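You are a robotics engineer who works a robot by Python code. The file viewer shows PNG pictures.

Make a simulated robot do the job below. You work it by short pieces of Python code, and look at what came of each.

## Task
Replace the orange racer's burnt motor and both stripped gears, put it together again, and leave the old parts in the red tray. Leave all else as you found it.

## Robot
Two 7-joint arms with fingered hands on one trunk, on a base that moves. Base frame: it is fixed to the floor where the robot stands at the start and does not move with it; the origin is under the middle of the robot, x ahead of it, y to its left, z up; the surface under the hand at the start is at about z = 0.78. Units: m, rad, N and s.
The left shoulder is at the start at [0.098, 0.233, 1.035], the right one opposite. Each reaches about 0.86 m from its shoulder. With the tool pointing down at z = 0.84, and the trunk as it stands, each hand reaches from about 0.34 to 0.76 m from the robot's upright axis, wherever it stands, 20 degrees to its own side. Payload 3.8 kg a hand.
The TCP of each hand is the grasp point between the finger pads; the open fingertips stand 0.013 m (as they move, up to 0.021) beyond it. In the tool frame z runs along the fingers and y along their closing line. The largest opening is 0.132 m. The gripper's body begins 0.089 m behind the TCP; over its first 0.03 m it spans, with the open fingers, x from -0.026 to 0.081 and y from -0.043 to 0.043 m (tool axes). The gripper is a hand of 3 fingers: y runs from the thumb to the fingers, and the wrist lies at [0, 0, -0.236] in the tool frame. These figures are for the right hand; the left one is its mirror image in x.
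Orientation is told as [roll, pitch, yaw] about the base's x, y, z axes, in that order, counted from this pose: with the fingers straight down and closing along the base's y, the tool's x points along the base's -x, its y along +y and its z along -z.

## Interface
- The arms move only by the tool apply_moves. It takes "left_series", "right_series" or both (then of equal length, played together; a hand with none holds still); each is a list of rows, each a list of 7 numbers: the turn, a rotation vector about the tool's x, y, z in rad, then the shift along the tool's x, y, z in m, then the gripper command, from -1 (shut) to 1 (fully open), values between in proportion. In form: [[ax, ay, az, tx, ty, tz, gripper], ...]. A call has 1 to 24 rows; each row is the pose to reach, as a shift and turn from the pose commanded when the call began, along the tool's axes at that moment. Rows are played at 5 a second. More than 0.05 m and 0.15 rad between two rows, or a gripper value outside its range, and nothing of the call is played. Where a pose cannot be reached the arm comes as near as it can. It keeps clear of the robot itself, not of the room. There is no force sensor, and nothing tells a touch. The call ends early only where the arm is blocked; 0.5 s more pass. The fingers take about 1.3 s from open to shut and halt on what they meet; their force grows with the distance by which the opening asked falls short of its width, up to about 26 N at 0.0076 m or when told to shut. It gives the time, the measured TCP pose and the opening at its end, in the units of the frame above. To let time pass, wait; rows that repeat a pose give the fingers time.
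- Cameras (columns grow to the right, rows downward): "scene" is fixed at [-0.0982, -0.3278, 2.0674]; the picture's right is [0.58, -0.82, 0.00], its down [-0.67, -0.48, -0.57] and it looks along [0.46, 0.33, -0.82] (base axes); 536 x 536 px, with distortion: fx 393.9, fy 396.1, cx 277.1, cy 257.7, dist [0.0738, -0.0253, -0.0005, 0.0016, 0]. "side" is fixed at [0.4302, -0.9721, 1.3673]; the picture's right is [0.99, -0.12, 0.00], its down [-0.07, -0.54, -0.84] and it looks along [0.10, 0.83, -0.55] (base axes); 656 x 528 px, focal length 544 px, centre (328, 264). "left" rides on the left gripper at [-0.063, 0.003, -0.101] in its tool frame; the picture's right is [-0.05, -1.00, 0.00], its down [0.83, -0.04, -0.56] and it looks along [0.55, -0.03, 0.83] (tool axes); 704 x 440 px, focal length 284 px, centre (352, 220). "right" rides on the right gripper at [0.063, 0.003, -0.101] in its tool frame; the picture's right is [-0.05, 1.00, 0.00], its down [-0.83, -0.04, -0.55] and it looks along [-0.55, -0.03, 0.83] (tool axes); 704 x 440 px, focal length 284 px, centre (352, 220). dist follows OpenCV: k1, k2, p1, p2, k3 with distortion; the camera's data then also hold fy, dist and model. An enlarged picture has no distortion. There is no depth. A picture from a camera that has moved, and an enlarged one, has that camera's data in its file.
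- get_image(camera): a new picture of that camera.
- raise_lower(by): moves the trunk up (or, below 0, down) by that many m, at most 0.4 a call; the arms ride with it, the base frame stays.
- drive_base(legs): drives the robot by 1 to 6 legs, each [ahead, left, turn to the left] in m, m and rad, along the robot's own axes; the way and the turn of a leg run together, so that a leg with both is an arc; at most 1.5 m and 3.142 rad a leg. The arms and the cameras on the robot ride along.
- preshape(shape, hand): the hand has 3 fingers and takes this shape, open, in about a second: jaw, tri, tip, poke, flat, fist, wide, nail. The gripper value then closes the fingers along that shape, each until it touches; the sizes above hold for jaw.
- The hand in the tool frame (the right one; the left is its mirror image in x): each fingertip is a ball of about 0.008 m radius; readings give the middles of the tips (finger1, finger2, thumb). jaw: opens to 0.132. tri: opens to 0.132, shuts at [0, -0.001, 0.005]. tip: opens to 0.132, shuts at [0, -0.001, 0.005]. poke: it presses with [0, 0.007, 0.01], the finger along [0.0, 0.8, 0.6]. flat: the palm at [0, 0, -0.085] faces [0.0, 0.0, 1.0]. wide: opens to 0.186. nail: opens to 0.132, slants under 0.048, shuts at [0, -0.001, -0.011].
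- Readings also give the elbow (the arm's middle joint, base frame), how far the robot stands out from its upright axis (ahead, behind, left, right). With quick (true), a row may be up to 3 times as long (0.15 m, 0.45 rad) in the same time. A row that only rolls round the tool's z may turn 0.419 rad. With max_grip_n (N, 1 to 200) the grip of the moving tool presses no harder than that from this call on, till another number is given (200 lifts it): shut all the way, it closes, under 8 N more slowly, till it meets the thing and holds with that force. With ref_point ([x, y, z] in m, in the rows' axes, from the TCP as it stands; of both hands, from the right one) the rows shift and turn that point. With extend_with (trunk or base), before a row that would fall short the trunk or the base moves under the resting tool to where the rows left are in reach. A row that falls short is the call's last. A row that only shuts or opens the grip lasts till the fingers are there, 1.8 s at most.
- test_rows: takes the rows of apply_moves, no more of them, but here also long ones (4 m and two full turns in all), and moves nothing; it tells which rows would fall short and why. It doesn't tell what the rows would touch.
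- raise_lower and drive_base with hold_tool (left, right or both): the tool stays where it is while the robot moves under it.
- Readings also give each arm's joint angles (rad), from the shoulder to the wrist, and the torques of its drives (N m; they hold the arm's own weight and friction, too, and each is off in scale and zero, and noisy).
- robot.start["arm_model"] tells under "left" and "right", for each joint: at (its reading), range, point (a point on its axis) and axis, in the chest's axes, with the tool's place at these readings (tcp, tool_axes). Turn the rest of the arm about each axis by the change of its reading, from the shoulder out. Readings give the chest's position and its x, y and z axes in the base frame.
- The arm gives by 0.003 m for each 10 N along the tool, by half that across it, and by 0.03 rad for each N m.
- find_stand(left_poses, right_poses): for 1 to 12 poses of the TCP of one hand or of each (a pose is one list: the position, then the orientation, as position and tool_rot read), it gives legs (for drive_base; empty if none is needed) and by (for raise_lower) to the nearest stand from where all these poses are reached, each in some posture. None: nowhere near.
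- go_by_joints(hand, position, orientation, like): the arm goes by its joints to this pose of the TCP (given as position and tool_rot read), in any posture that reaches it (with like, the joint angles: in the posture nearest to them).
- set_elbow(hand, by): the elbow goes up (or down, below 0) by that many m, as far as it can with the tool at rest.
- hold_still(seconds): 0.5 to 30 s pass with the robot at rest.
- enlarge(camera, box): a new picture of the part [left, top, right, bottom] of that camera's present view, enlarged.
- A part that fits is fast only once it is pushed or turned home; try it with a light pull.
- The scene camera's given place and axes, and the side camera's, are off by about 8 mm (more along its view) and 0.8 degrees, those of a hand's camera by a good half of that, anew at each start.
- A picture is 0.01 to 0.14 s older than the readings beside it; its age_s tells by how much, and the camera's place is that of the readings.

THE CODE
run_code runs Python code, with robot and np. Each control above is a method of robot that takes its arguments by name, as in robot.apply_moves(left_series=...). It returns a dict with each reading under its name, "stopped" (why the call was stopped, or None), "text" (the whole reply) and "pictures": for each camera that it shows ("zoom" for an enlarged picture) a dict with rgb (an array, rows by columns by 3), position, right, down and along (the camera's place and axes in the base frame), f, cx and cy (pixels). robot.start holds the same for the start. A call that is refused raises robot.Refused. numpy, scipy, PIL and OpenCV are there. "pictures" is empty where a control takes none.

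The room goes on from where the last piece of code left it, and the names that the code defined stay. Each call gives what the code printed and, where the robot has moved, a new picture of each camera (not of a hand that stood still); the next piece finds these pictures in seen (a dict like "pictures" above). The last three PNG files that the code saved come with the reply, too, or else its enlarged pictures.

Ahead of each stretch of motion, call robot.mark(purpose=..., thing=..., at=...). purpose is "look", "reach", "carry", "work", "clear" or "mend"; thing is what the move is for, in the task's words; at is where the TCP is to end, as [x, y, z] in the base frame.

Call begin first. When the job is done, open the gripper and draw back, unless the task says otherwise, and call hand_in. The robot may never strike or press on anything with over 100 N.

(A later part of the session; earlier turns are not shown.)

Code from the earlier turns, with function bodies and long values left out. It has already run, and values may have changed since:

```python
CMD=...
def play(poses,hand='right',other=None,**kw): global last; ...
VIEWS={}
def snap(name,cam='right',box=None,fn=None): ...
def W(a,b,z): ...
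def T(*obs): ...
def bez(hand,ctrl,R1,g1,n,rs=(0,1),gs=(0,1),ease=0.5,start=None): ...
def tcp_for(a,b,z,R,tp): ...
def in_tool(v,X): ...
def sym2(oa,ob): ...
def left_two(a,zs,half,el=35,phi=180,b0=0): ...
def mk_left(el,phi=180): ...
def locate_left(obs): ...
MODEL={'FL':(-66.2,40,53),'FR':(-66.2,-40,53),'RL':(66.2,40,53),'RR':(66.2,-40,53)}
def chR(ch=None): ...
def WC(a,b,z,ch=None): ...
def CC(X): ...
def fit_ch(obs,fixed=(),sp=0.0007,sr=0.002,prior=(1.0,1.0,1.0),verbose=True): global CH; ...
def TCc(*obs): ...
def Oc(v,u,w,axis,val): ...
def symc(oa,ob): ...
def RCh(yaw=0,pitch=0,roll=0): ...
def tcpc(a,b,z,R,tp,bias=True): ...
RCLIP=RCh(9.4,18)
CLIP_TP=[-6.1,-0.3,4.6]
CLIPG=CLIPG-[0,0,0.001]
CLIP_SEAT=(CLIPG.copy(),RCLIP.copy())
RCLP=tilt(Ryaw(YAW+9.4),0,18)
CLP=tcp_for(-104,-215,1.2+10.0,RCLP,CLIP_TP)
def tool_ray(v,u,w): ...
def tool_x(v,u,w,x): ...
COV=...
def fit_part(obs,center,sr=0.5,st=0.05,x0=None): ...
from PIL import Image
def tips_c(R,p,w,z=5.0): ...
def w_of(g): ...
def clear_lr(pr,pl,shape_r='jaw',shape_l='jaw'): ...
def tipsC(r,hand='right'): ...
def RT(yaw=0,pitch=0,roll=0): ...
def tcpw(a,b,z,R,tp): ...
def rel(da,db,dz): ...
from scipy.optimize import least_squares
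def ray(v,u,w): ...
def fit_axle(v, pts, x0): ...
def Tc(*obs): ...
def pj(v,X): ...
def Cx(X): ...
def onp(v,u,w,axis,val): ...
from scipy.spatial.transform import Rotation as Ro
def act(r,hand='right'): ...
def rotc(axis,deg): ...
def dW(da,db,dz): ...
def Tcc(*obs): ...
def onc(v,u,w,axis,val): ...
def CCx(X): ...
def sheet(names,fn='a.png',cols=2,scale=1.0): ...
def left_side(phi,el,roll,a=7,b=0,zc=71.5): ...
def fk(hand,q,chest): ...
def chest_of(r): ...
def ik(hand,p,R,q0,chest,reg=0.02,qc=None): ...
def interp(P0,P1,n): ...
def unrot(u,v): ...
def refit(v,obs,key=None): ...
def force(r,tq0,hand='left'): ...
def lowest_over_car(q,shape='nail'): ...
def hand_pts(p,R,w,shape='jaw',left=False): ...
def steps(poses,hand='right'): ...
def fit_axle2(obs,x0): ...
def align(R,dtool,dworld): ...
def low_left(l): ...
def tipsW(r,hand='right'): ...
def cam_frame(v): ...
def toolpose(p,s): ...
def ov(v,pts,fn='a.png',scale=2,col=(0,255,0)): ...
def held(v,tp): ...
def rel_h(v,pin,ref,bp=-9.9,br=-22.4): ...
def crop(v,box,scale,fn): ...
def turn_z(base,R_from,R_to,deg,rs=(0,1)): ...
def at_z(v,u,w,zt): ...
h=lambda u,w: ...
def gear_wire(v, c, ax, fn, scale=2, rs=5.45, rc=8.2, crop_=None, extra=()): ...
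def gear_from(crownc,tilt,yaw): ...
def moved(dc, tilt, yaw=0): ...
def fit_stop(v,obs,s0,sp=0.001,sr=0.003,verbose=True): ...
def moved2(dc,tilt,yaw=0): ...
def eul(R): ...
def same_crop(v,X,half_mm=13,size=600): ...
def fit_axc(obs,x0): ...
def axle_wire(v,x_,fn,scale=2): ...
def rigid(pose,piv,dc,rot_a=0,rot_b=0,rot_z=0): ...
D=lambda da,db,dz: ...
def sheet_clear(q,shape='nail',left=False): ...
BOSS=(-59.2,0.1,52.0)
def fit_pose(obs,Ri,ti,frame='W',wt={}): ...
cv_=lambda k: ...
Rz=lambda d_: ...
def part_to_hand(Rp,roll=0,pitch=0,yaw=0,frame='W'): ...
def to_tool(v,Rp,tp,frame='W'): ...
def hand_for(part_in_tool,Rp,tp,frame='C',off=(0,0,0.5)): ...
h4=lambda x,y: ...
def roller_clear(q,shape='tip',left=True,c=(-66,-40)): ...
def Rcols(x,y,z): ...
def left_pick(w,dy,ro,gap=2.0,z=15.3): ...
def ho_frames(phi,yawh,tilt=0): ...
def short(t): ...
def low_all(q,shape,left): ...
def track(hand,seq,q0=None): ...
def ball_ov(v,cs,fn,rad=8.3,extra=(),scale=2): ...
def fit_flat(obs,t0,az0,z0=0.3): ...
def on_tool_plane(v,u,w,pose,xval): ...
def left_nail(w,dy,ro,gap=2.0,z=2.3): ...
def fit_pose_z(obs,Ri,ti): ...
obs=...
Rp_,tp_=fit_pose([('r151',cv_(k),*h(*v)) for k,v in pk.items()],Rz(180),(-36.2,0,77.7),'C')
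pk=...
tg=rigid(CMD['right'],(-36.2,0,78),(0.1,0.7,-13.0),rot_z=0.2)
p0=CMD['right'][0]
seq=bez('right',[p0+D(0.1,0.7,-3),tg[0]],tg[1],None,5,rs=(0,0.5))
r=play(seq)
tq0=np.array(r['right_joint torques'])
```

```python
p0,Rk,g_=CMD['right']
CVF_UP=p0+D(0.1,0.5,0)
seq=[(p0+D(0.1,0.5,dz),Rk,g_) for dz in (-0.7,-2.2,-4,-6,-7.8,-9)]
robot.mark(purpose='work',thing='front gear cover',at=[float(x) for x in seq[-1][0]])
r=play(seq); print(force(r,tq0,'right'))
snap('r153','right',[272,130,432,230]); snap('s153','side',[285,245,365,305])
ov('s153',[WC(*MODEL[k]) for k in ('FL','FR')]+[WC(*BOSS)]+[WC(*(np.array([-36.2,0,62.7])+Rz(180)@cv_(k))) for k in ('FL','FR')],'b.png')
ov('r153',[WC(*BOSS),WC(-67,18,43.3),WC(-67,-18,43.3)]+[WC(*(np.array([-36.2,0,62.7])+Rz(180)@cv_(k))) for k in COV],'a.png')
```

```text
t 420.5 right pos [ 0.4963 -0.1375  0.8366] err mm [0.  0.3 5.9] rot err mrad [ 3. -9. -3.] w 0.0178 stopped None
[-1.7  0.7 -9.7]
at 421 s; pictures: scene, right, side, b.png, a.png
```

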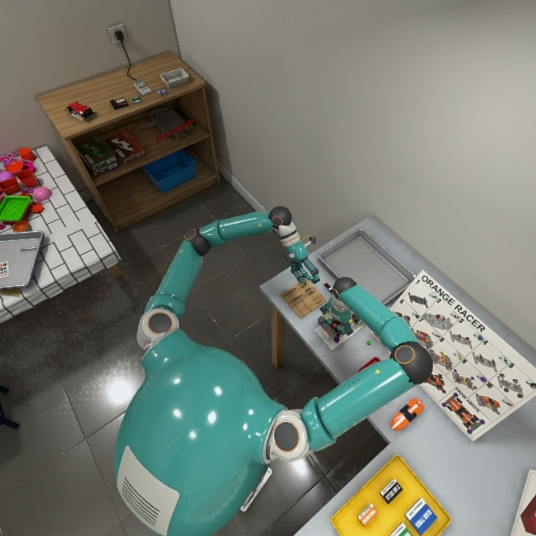

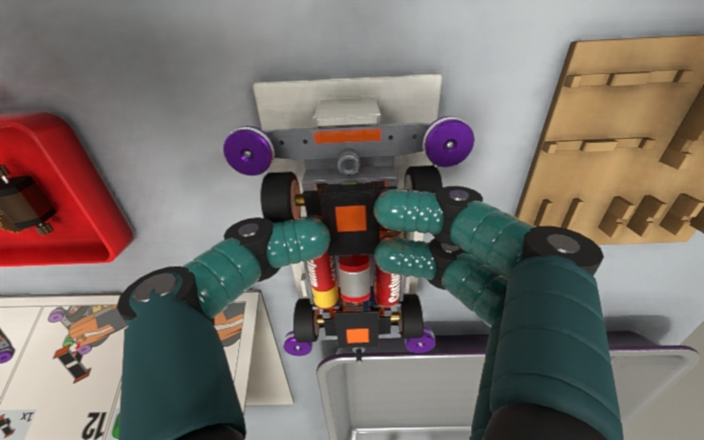

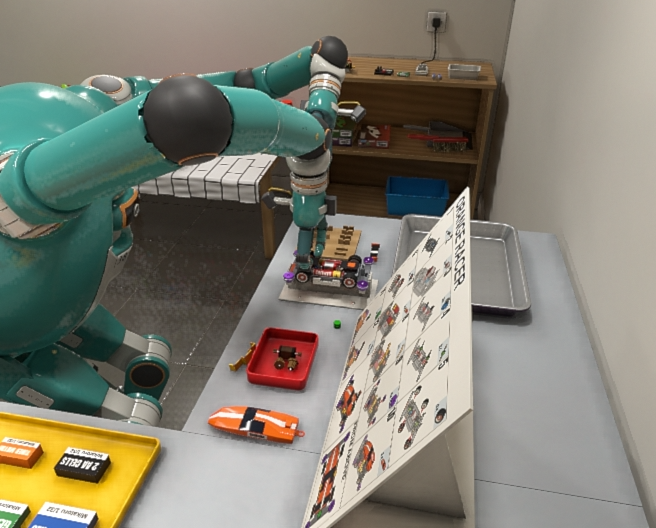

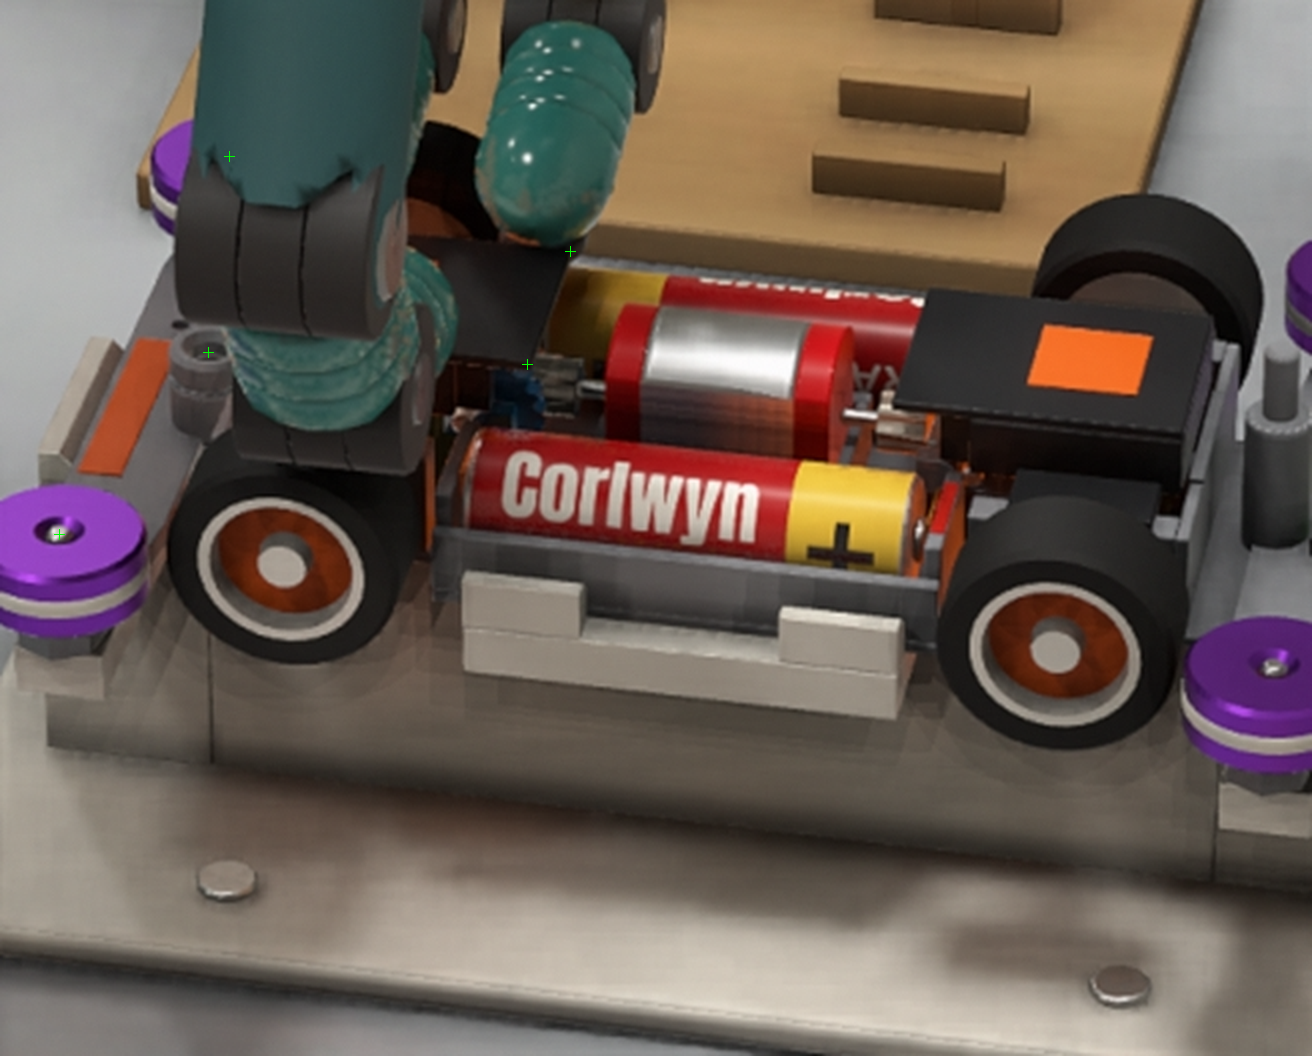

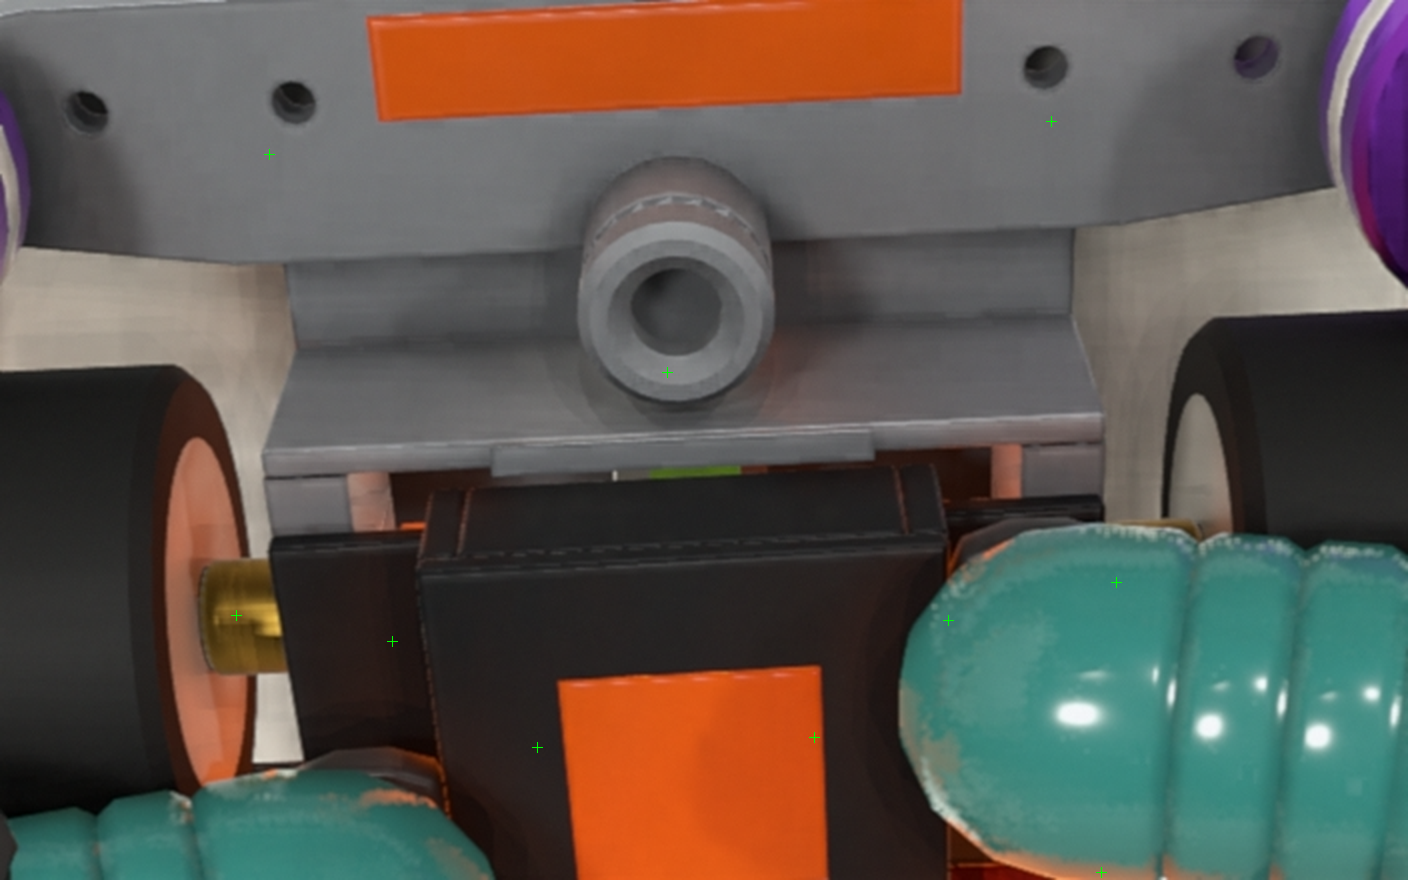

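```python
snap('s153z','side',[295,255,335,287]); snap('r153b','right',[292,190,412,265])
X_=WC(-20.3,0,60)
ims=[same_crop(v,X_,18,700) for v in ('s68','s153z')]
im=Image.new('RGB',(1400,700)); im.paste(ims[0],(0,0)); im.paste(ims[1],(700,0))
im=Image.fromarray((255*(np.array(im)/255.)**0.6).astype(np.uint8)); im.save('a.png')
Image.fromarray((255*(VIEWS['r153b']['rgb']/255.)**0.6).astype(np.uint8)).resize((1408,880),Image.LANCZOS).save('b.png')
```

```text
at 421 s; pictures: a.png, b.png
```

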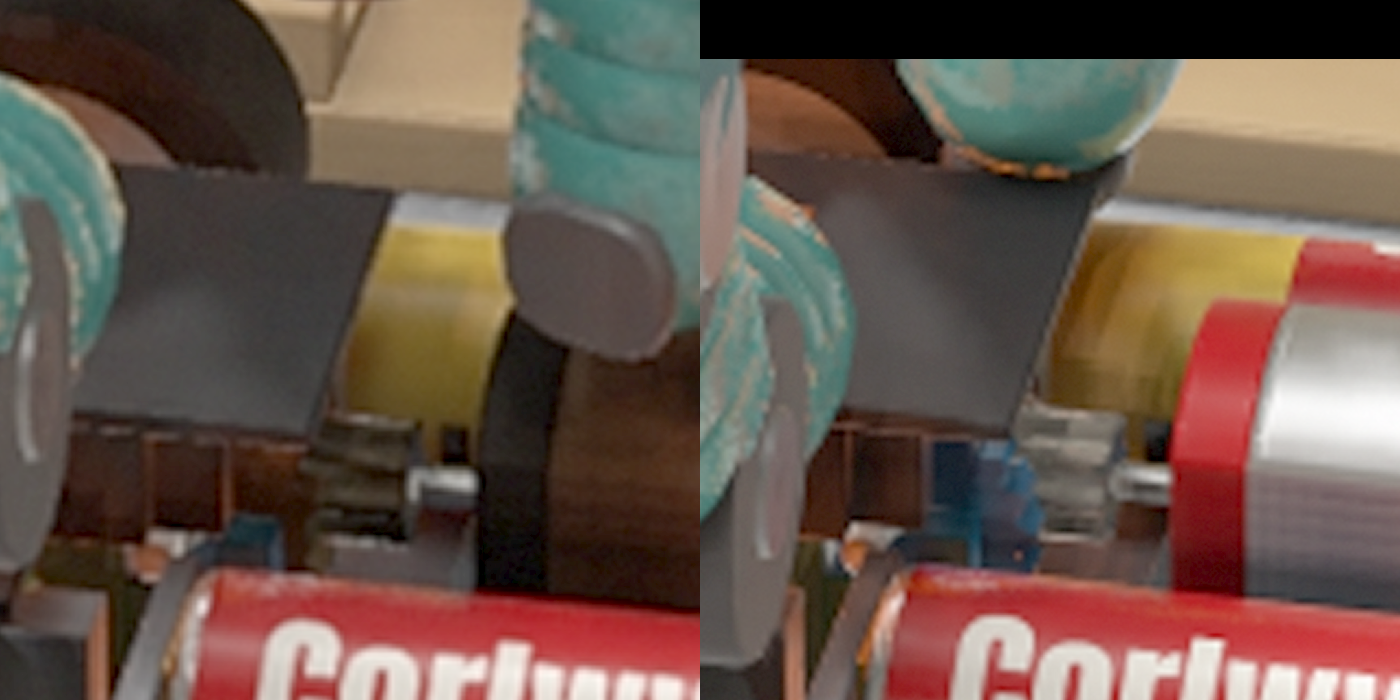

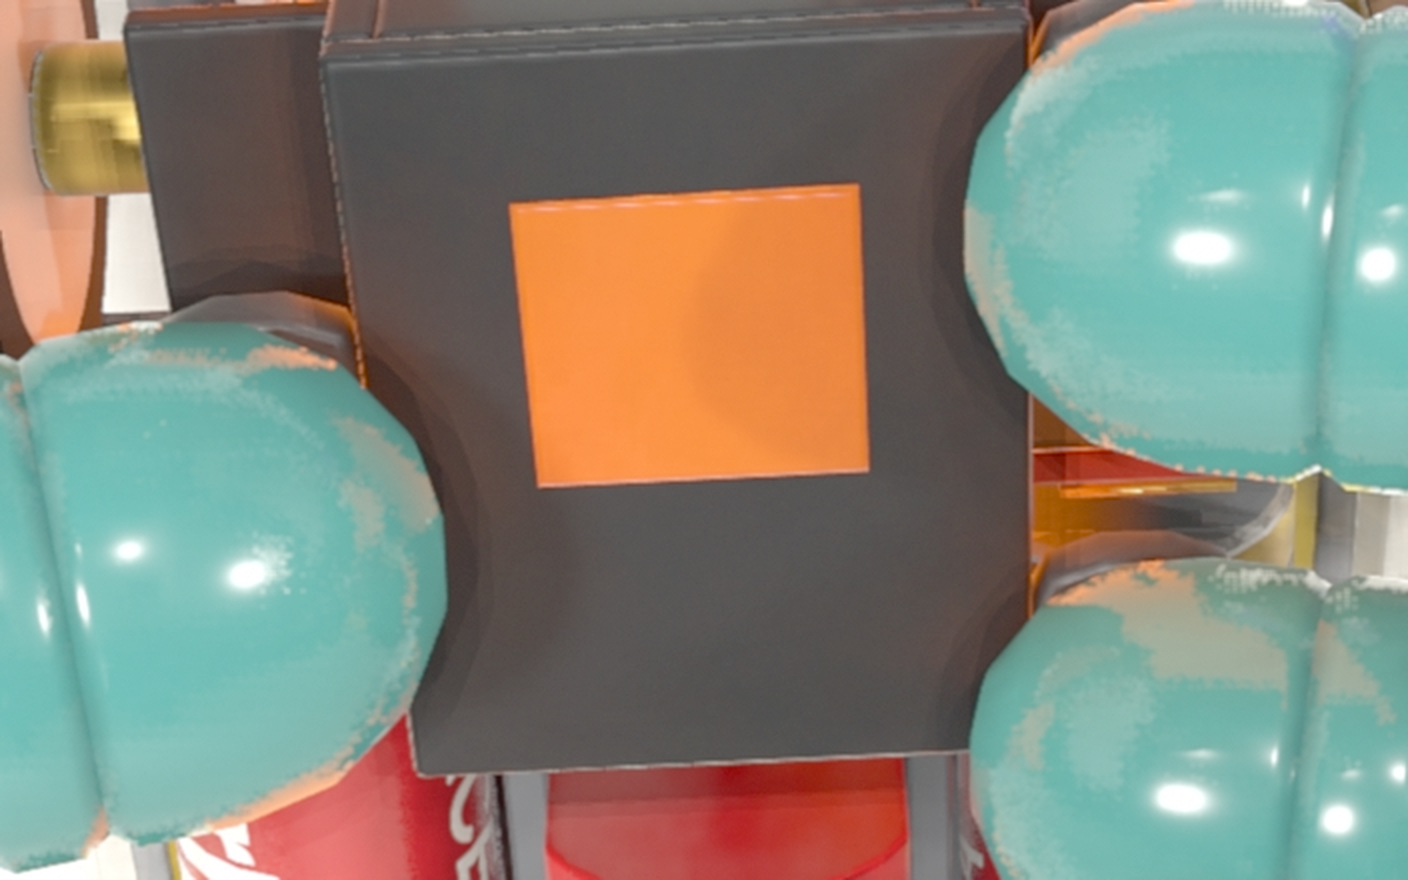

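```python
p0,Rk,g_=CMD['right']
seq=[(CVF_UP+D(0,0,dz),Rk,g_) for dz in (-6,-3,-1,0.3)]
robot.mark(purpose='work',thing='front gear cover',at=[float(x) for x in seq[-1][0]])
r=play(seq); print(force(r,tq0,'right'))
snap('r154','right',[272,130,432,230],'a.png'); snap('s154','side',[285,245,365,305])
X_=WC(-40,-20,50)
ims=[same_crop(v,X_,36,700) for v in ('s153','s154')]
im=Image.new('RGB',(1400,700)); im.paste(ims[0],(0,0)); im.paste(ims[1],(700,0)); im.save('b.png')
```

```text
t 421.5 right pos [ 0.4964 -0.1399  0.8403] err mm [ 0.1 -2.1  0.3] rot err mrad [ 2. -6. -2.] w 0.0165 stopped None
[-0.2 -0.3  1.2]
at 422 s; pictures: scene, right, side, a.png, b.png
```

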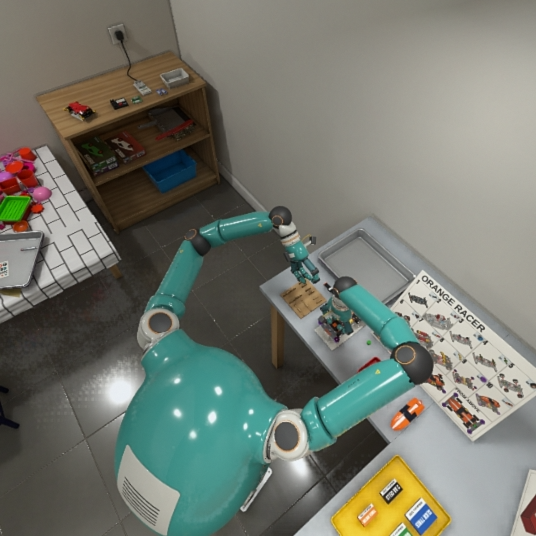

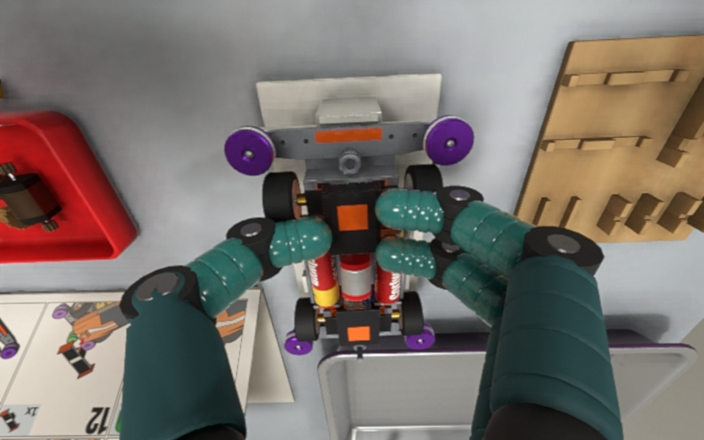

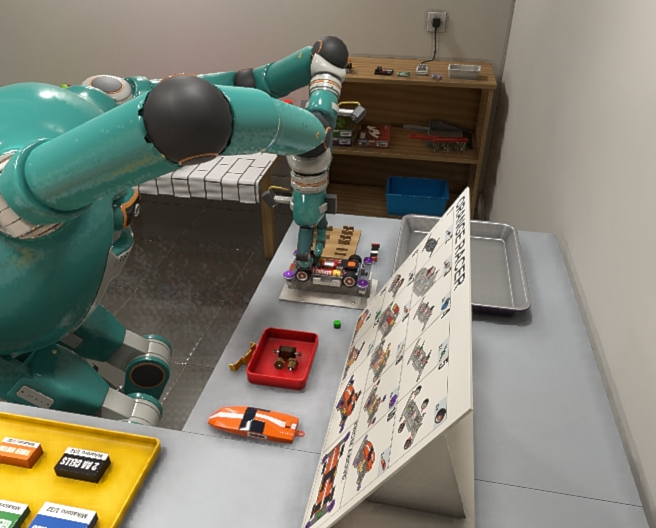

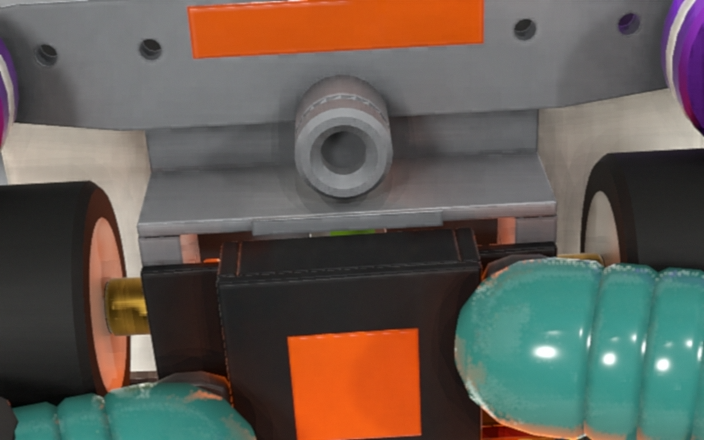

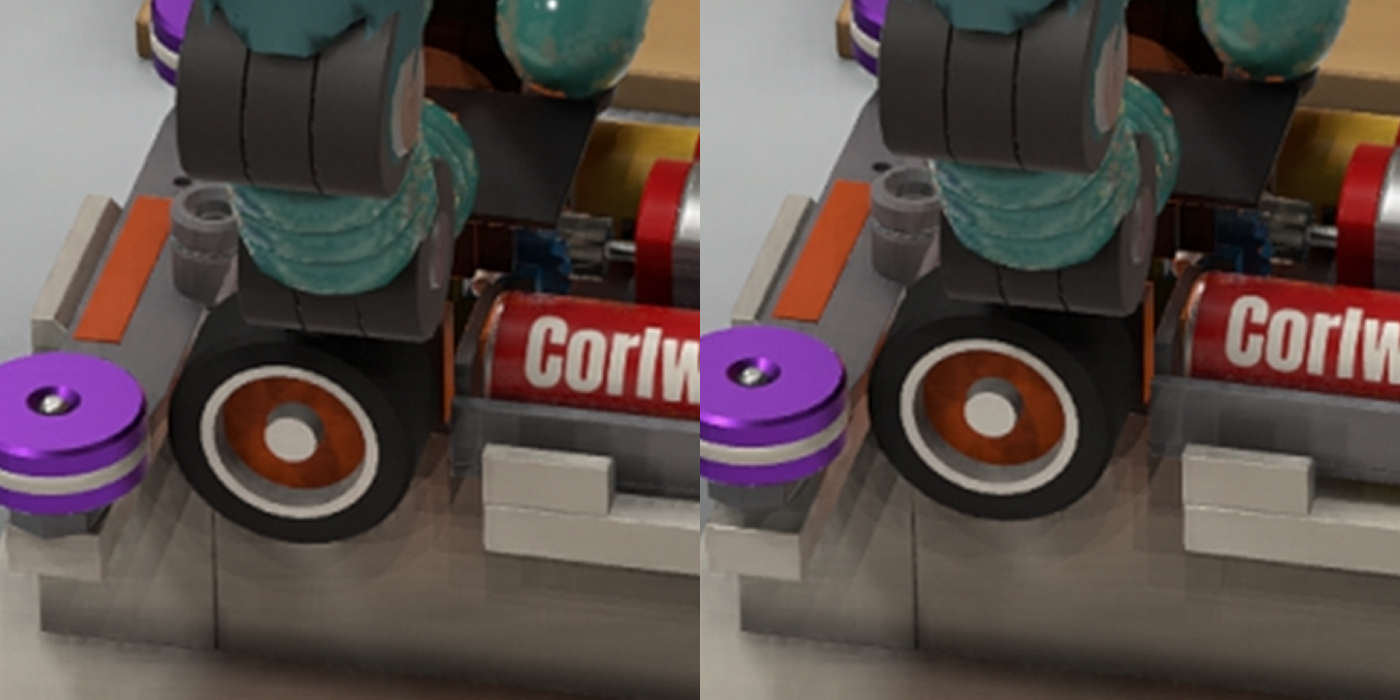

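```python
snap('s155','side',[215,325,285,385],'a.png')
print(RCLIP, eul(RCLIP), CLIP_TP, CLIP_SEAT, CLIPG, CLP, eul(RCLP))
print([k for k in VIEWS.keys()][:140])
sheet(['r80','r84','s70f','l142'],'b.png')
```

```text
[[-0.9453  0.138  -0.2957]
 [ 0.1164  0.9891  0.0898]
 [ 0.3049  0.0505 -0.9511]] [ 9.8 18.  -0.1] [-6.1, -0.3, 4.6] (array([ 0.5271, -0.1508,  0.8373]), array([[-0.9453,  0.138 , -0.2957],
       [ 0.1164,  0.9891,  0.0898],
       [ 0.3049,  0.0505, -0.9511]])) [ 0.5271 -0.1508  0.8373] [ 0.3626 -0.3239  0.7974] [ 9.2 18.   0.1]
['side0', 'right0', 'scene0', 'left0', 'left0b', 'r0full', 'l0full', 'r0a', 'r0b', 'r0c', 'r1full', 'r1a', 'r1b', 'r1c', 'r1d', 'r1e', 'r1f', 'r1g', 'r2full', 'r2a', 'r2b', 'r2c', 'r2d', 'r2e', 's2a', 'c2a', 'l2a', 'l2b', 'l2c', 'l2d', 'c2b', 'r2t', 's2t', 'l2t', 'c2map', 'r3t', 's3t', 'r3u', 'l3a', 'r4t', 's4t', 'r5t', 's5t', 'l5', 's5a', 'c5a', 's6a', 'l6', 'c6a', 's7a', 's7b', 'l7', 'l7z', 'c7', 'l8z', 's9a', 'r9t', 's10a', 'l10', 's11a', 'l11', 'r11t', 's12a', 'l12', 'r12t', 'l12z', 's12b', 'r12b', 'r12c', 'l13z', 'r13t', 'r13b', 'r13c', 'r14t', 'r15t', 's15', 'r16t', 'r17t', 's17', 'r18t', 's18', 'r19t', 's19', 'r20t', 'r21t', 's21', 'r22t', 's22', 's22z', 'r22z', 'c22', 's23z', 'r23t', 'c23', 'r24t', 's24z', 'r25t', 's25z', 'r26t', 's26z', 'r27t', 's27z', 'r28t', 's29', 'l29', 'r29a', 'r29b', 'r30a', 'r30b', 's30', 'r31a', 'l31', 's31', 'r31b', 's32', 's32b', 'c32', 'r33', 'r34', 's34', 'r35a', 'r35b', 'r35c', 'r35d', 's35', 'l35', 'r36', 's36', 'r37', 's37', 'l37', 's37b', 'r38', 's38', 'l38', 'r39', 's39', 'r40', 's40', 'r41']
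at 422 s; pictures: a.png, b.png
```

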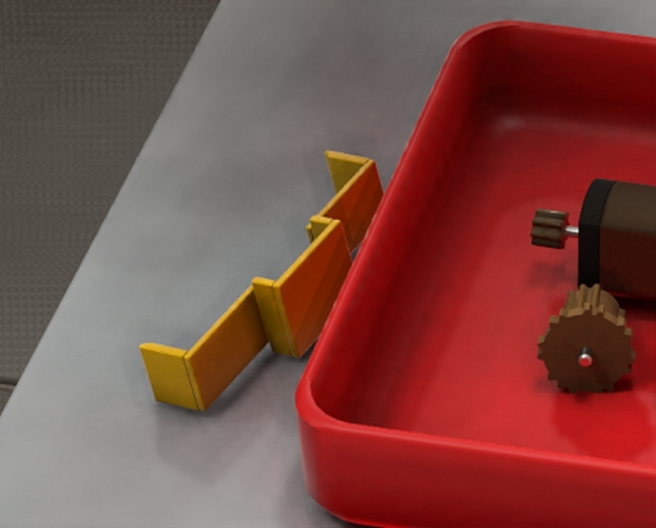

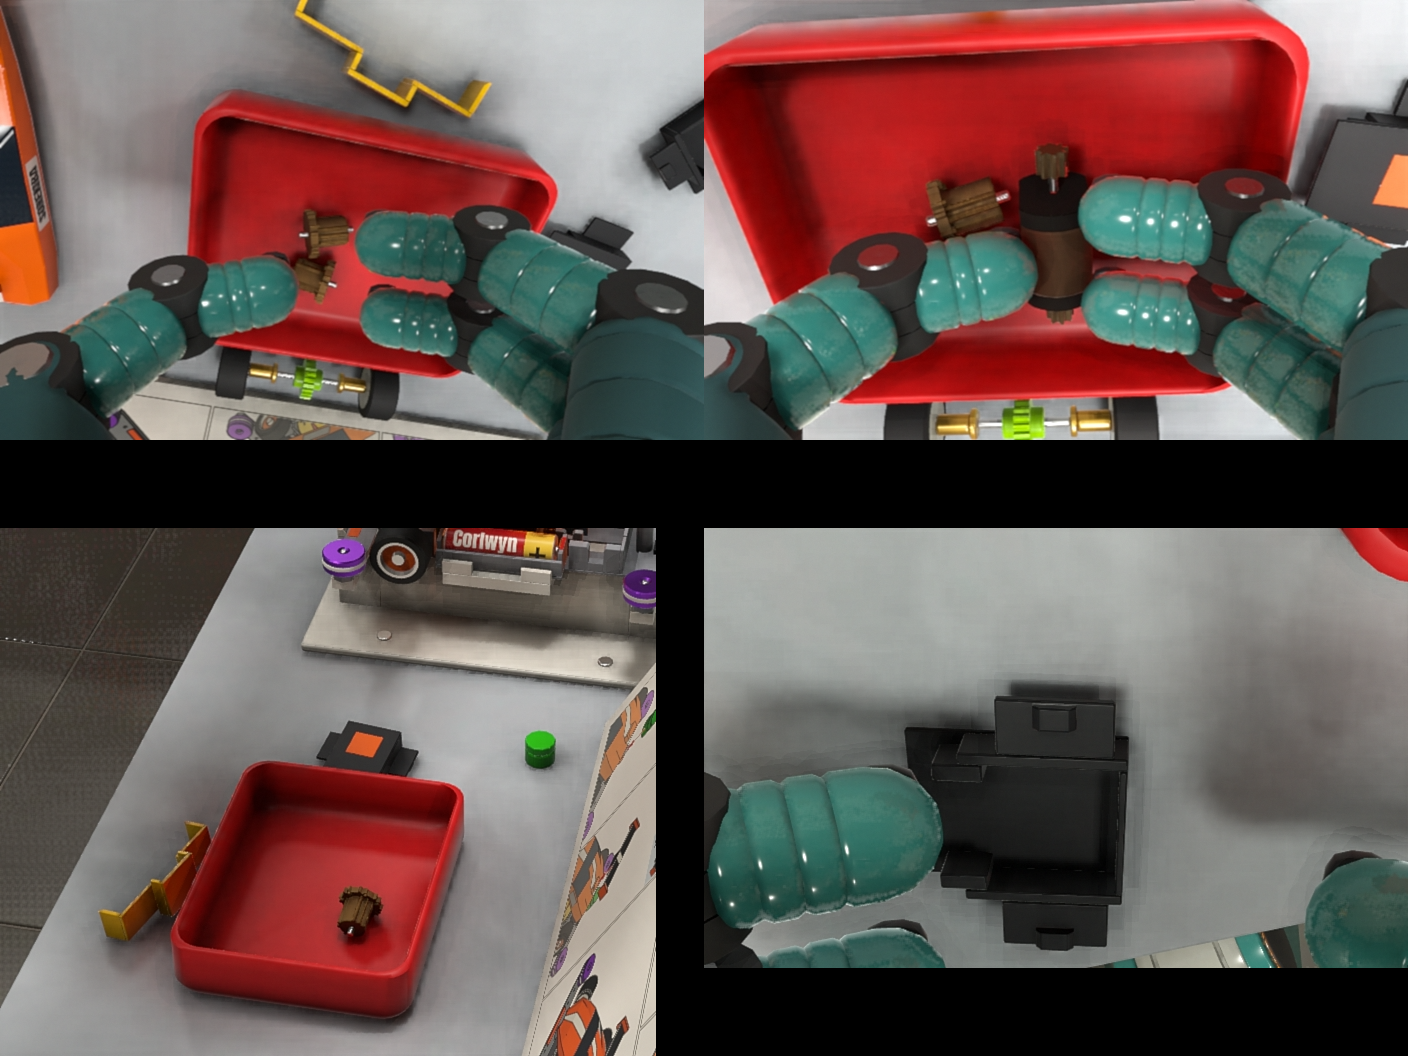

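```python
Image.fromarray(VIEWS['r80']['rgb']).crop((270,0,510,130)).resize((1440,780),Image.BICUBIC).save('a.png')
snap('s155z','side',[224,338,264,374]); Image.fromarray(VIEWS['s155z']['rgb']).resize((VIEWS['s155z']['rgb'].shape[1]*2,VIEWS['s155z']['rgb'].shape[0]*2),Image.LANCZOS).save('b.png')
sheet(['r35a','r35b','r36','s36','r37','s37'],'c.png')
```

```text
at 422 s; pictures: a.png, b.png, c.png
```

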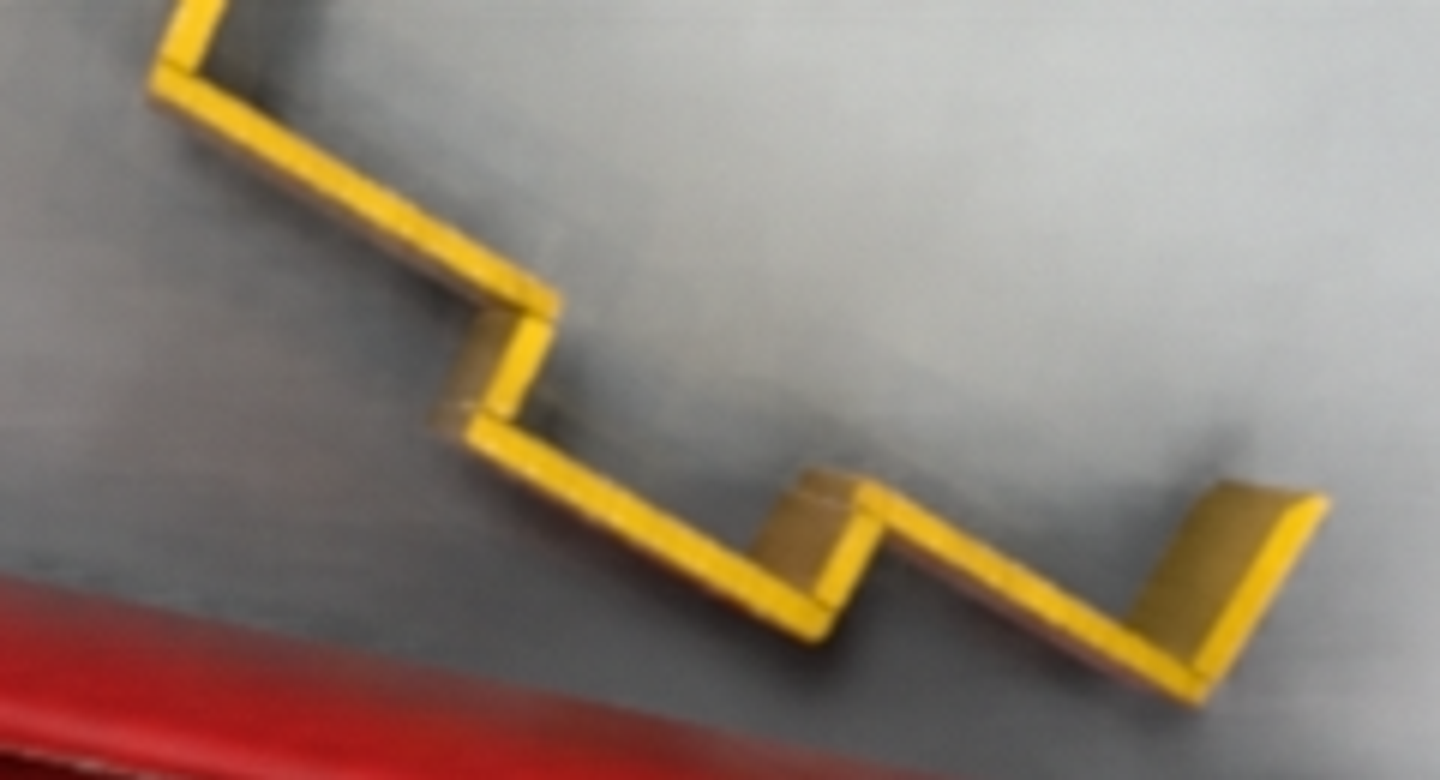

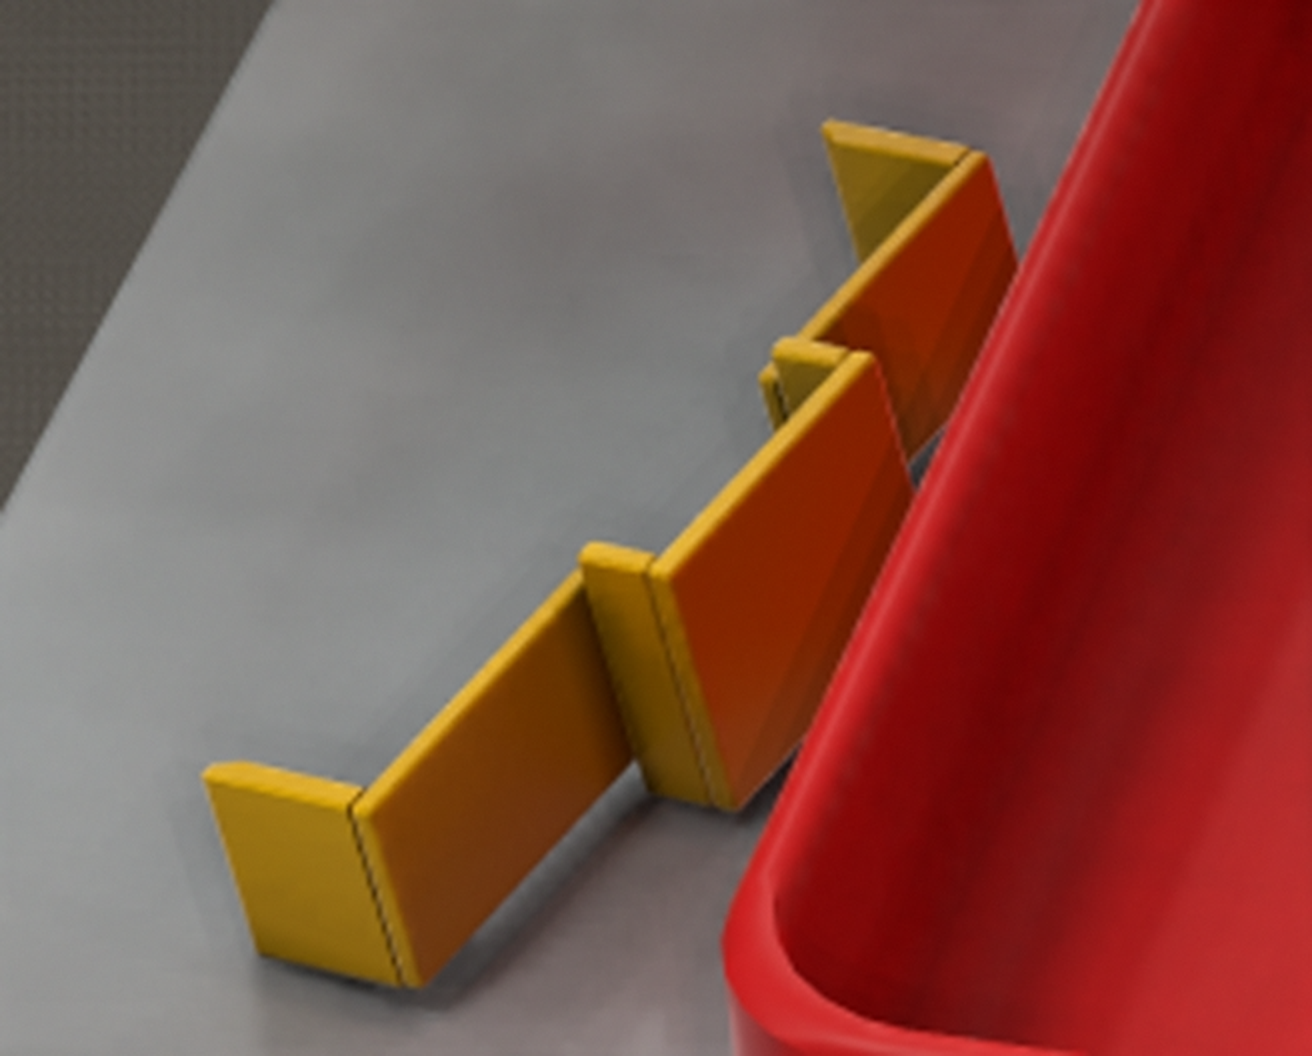

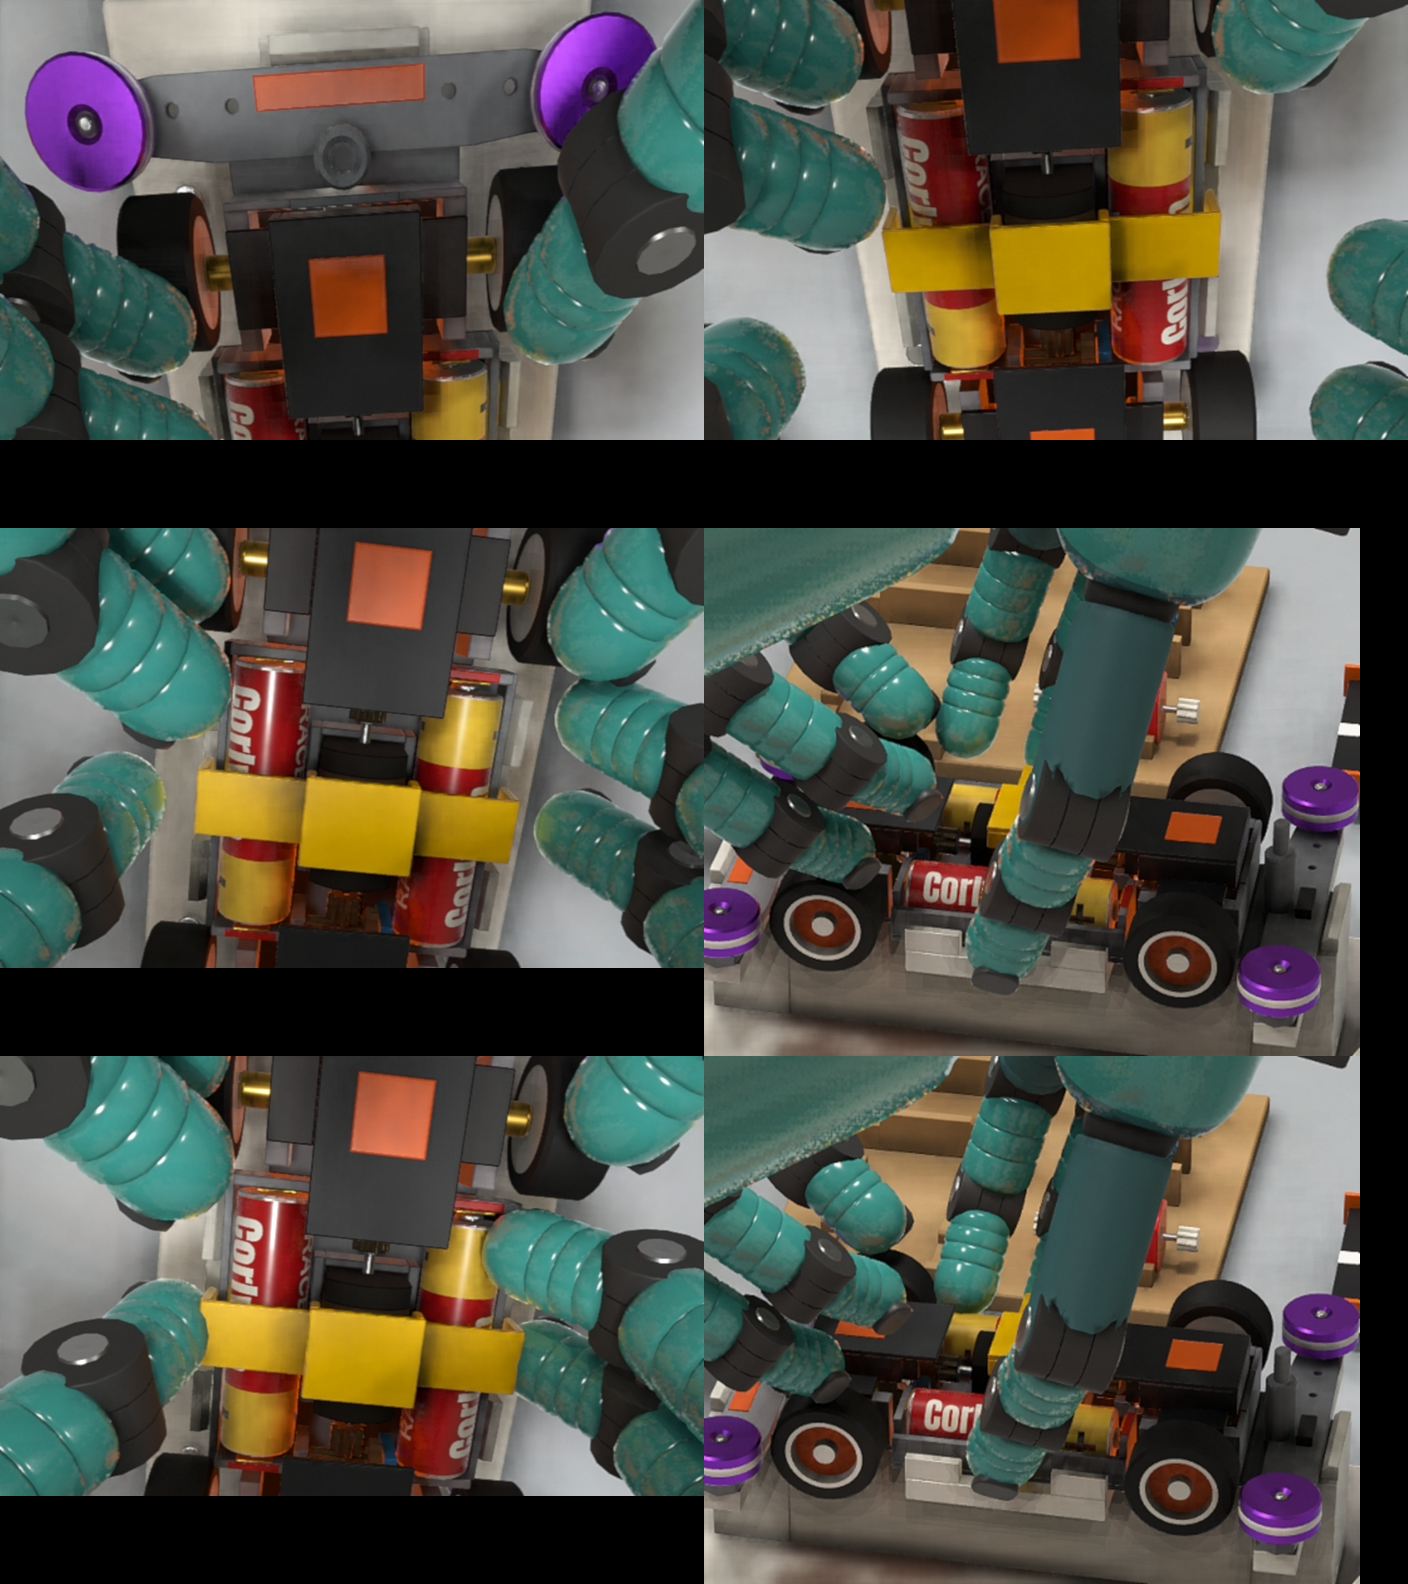

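```python
def clipm(d):
    wt,ht,wp,hl,zp,zl=d
    M_={}
    for sx,nx in ((-1,''),(1,'b')):
        for sy,ny in ((-1,'-'),(1,'+')):
            M_['T'+nx+ny]=np.array([sx*wt,sy*ht,0]); M_['P'+nx+ny]=np.array([sx*wp,sy*hl,-zp]); M_['L'+nx+ny]=np.array([sx*wp,sy*hl,-zl])
    return M_
c6=lambda u,w:(270+u/6-0.5,w/6-0.5)
ob=[('r80',k,*c6(*v)) for k,v in {'P-':(150,95),'T-':(463,437),'T+':(822,645),'P+':(1200,708),'L+':(1333,495)}.items()]
ob+=[('s155z',k,*h(*v)) for k,v in {'L-':(203,775),'P-':(368,818),'T-':(668,578),'T+':(872,355),'P+':(988,155),'L+':(824,122),'Tb-':(735,810),'Pb-':(418,990),'Lb-':(260,953)}.items()]
Ri=Ro.from_euler('y',80,degrees=True).as_matrix()
def f_(x):
    R_=Ro.from_rotvec(x[:3]).as_matrix()@Ri; M_=clipm(x[6:12])
    return np.concatenate([(pj(v,W(*(x[3:6]+R_@M_[k])))[0]-[a,b])*(1 if v=='r80' else 0.3) for v,k,a,b in ob])
sol=least_squares(f_,np.r_[0,0,0,-88,-212,8,8,9.8,6,29,6.5,17]); print(np.round(sol.x,2),np.round(sol.fun,1))
RCLT=Ro.from_rotvec(sol.x[:3]).as_matrix()@Ri; TCLT=sol.x[3:6]; CLM=clipm(sol.x[6:12])
print(np.round(RCLT,3)); 
for k in CLM: print(k,np.round(TCLT+RCLT@CLM[k],1))
print('tray rim', [onp('r80',u,w,2,24) for u,w in ((240,118),(380,142),(500,165))], [onp('s155z',*h(u,w),2,24) for u,w in ((1140,0),(950,420),(760,830))])
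```

```text
[   0.01    0.01   -0.28  -87.3  -212.9     9.16    7.93    9.69    5.83   28.7     5.99   17.  ] [-1.1 -2.2 -0.2 -0.4 -0.4 -0.8  0.2  0.   0.4 -0.1  0.8 -0.2  1.4 -0.6  0.3 -0.   0.6  0.   0.1  0.1  0.  -0.1  0.1  0.6  1.6 -0.2 -0.  -0.8]
[[ 0.158  0.274  0.949]
 [-0.041  0.962 -0.271]
 [-0.987  0.004  0.163]]
T- [ -91.2 -221.9   16.9]
P- [-101.8 -238.6   13.8]
L- [-112.2 -235.6   12. ]
T+ [ -85.9 -203.3   17. ]
P+ [ -86.  -183.4   14.1]
L+ [ -96.5 -180.5   12.3]
Tb- [ -88.7 -222.5    1.3]
Pb- [ -99.9 -239.1    2.3]
Lb- [-110.4 -236.1    0.5]
Tb+ [ -83.4 -203.9    1.4]
Pb+ [ -84.2 -183.9    2.6]
Lb+ [ -94.6 -180.9    0.8]
tray rim [array([ -74.9, -248. ,   24. ]), array([ -76.6, -208.9,   24. ]), array([ -77.4, -173.4,   24. ])] [array([ -77.8, -180.5,   24. ]), array([ -77.7, -214.8,   24. ]), array([ -77.9, -246.3,   24. ])]
at 422 s; pictures: none, as the robot has not moved
```

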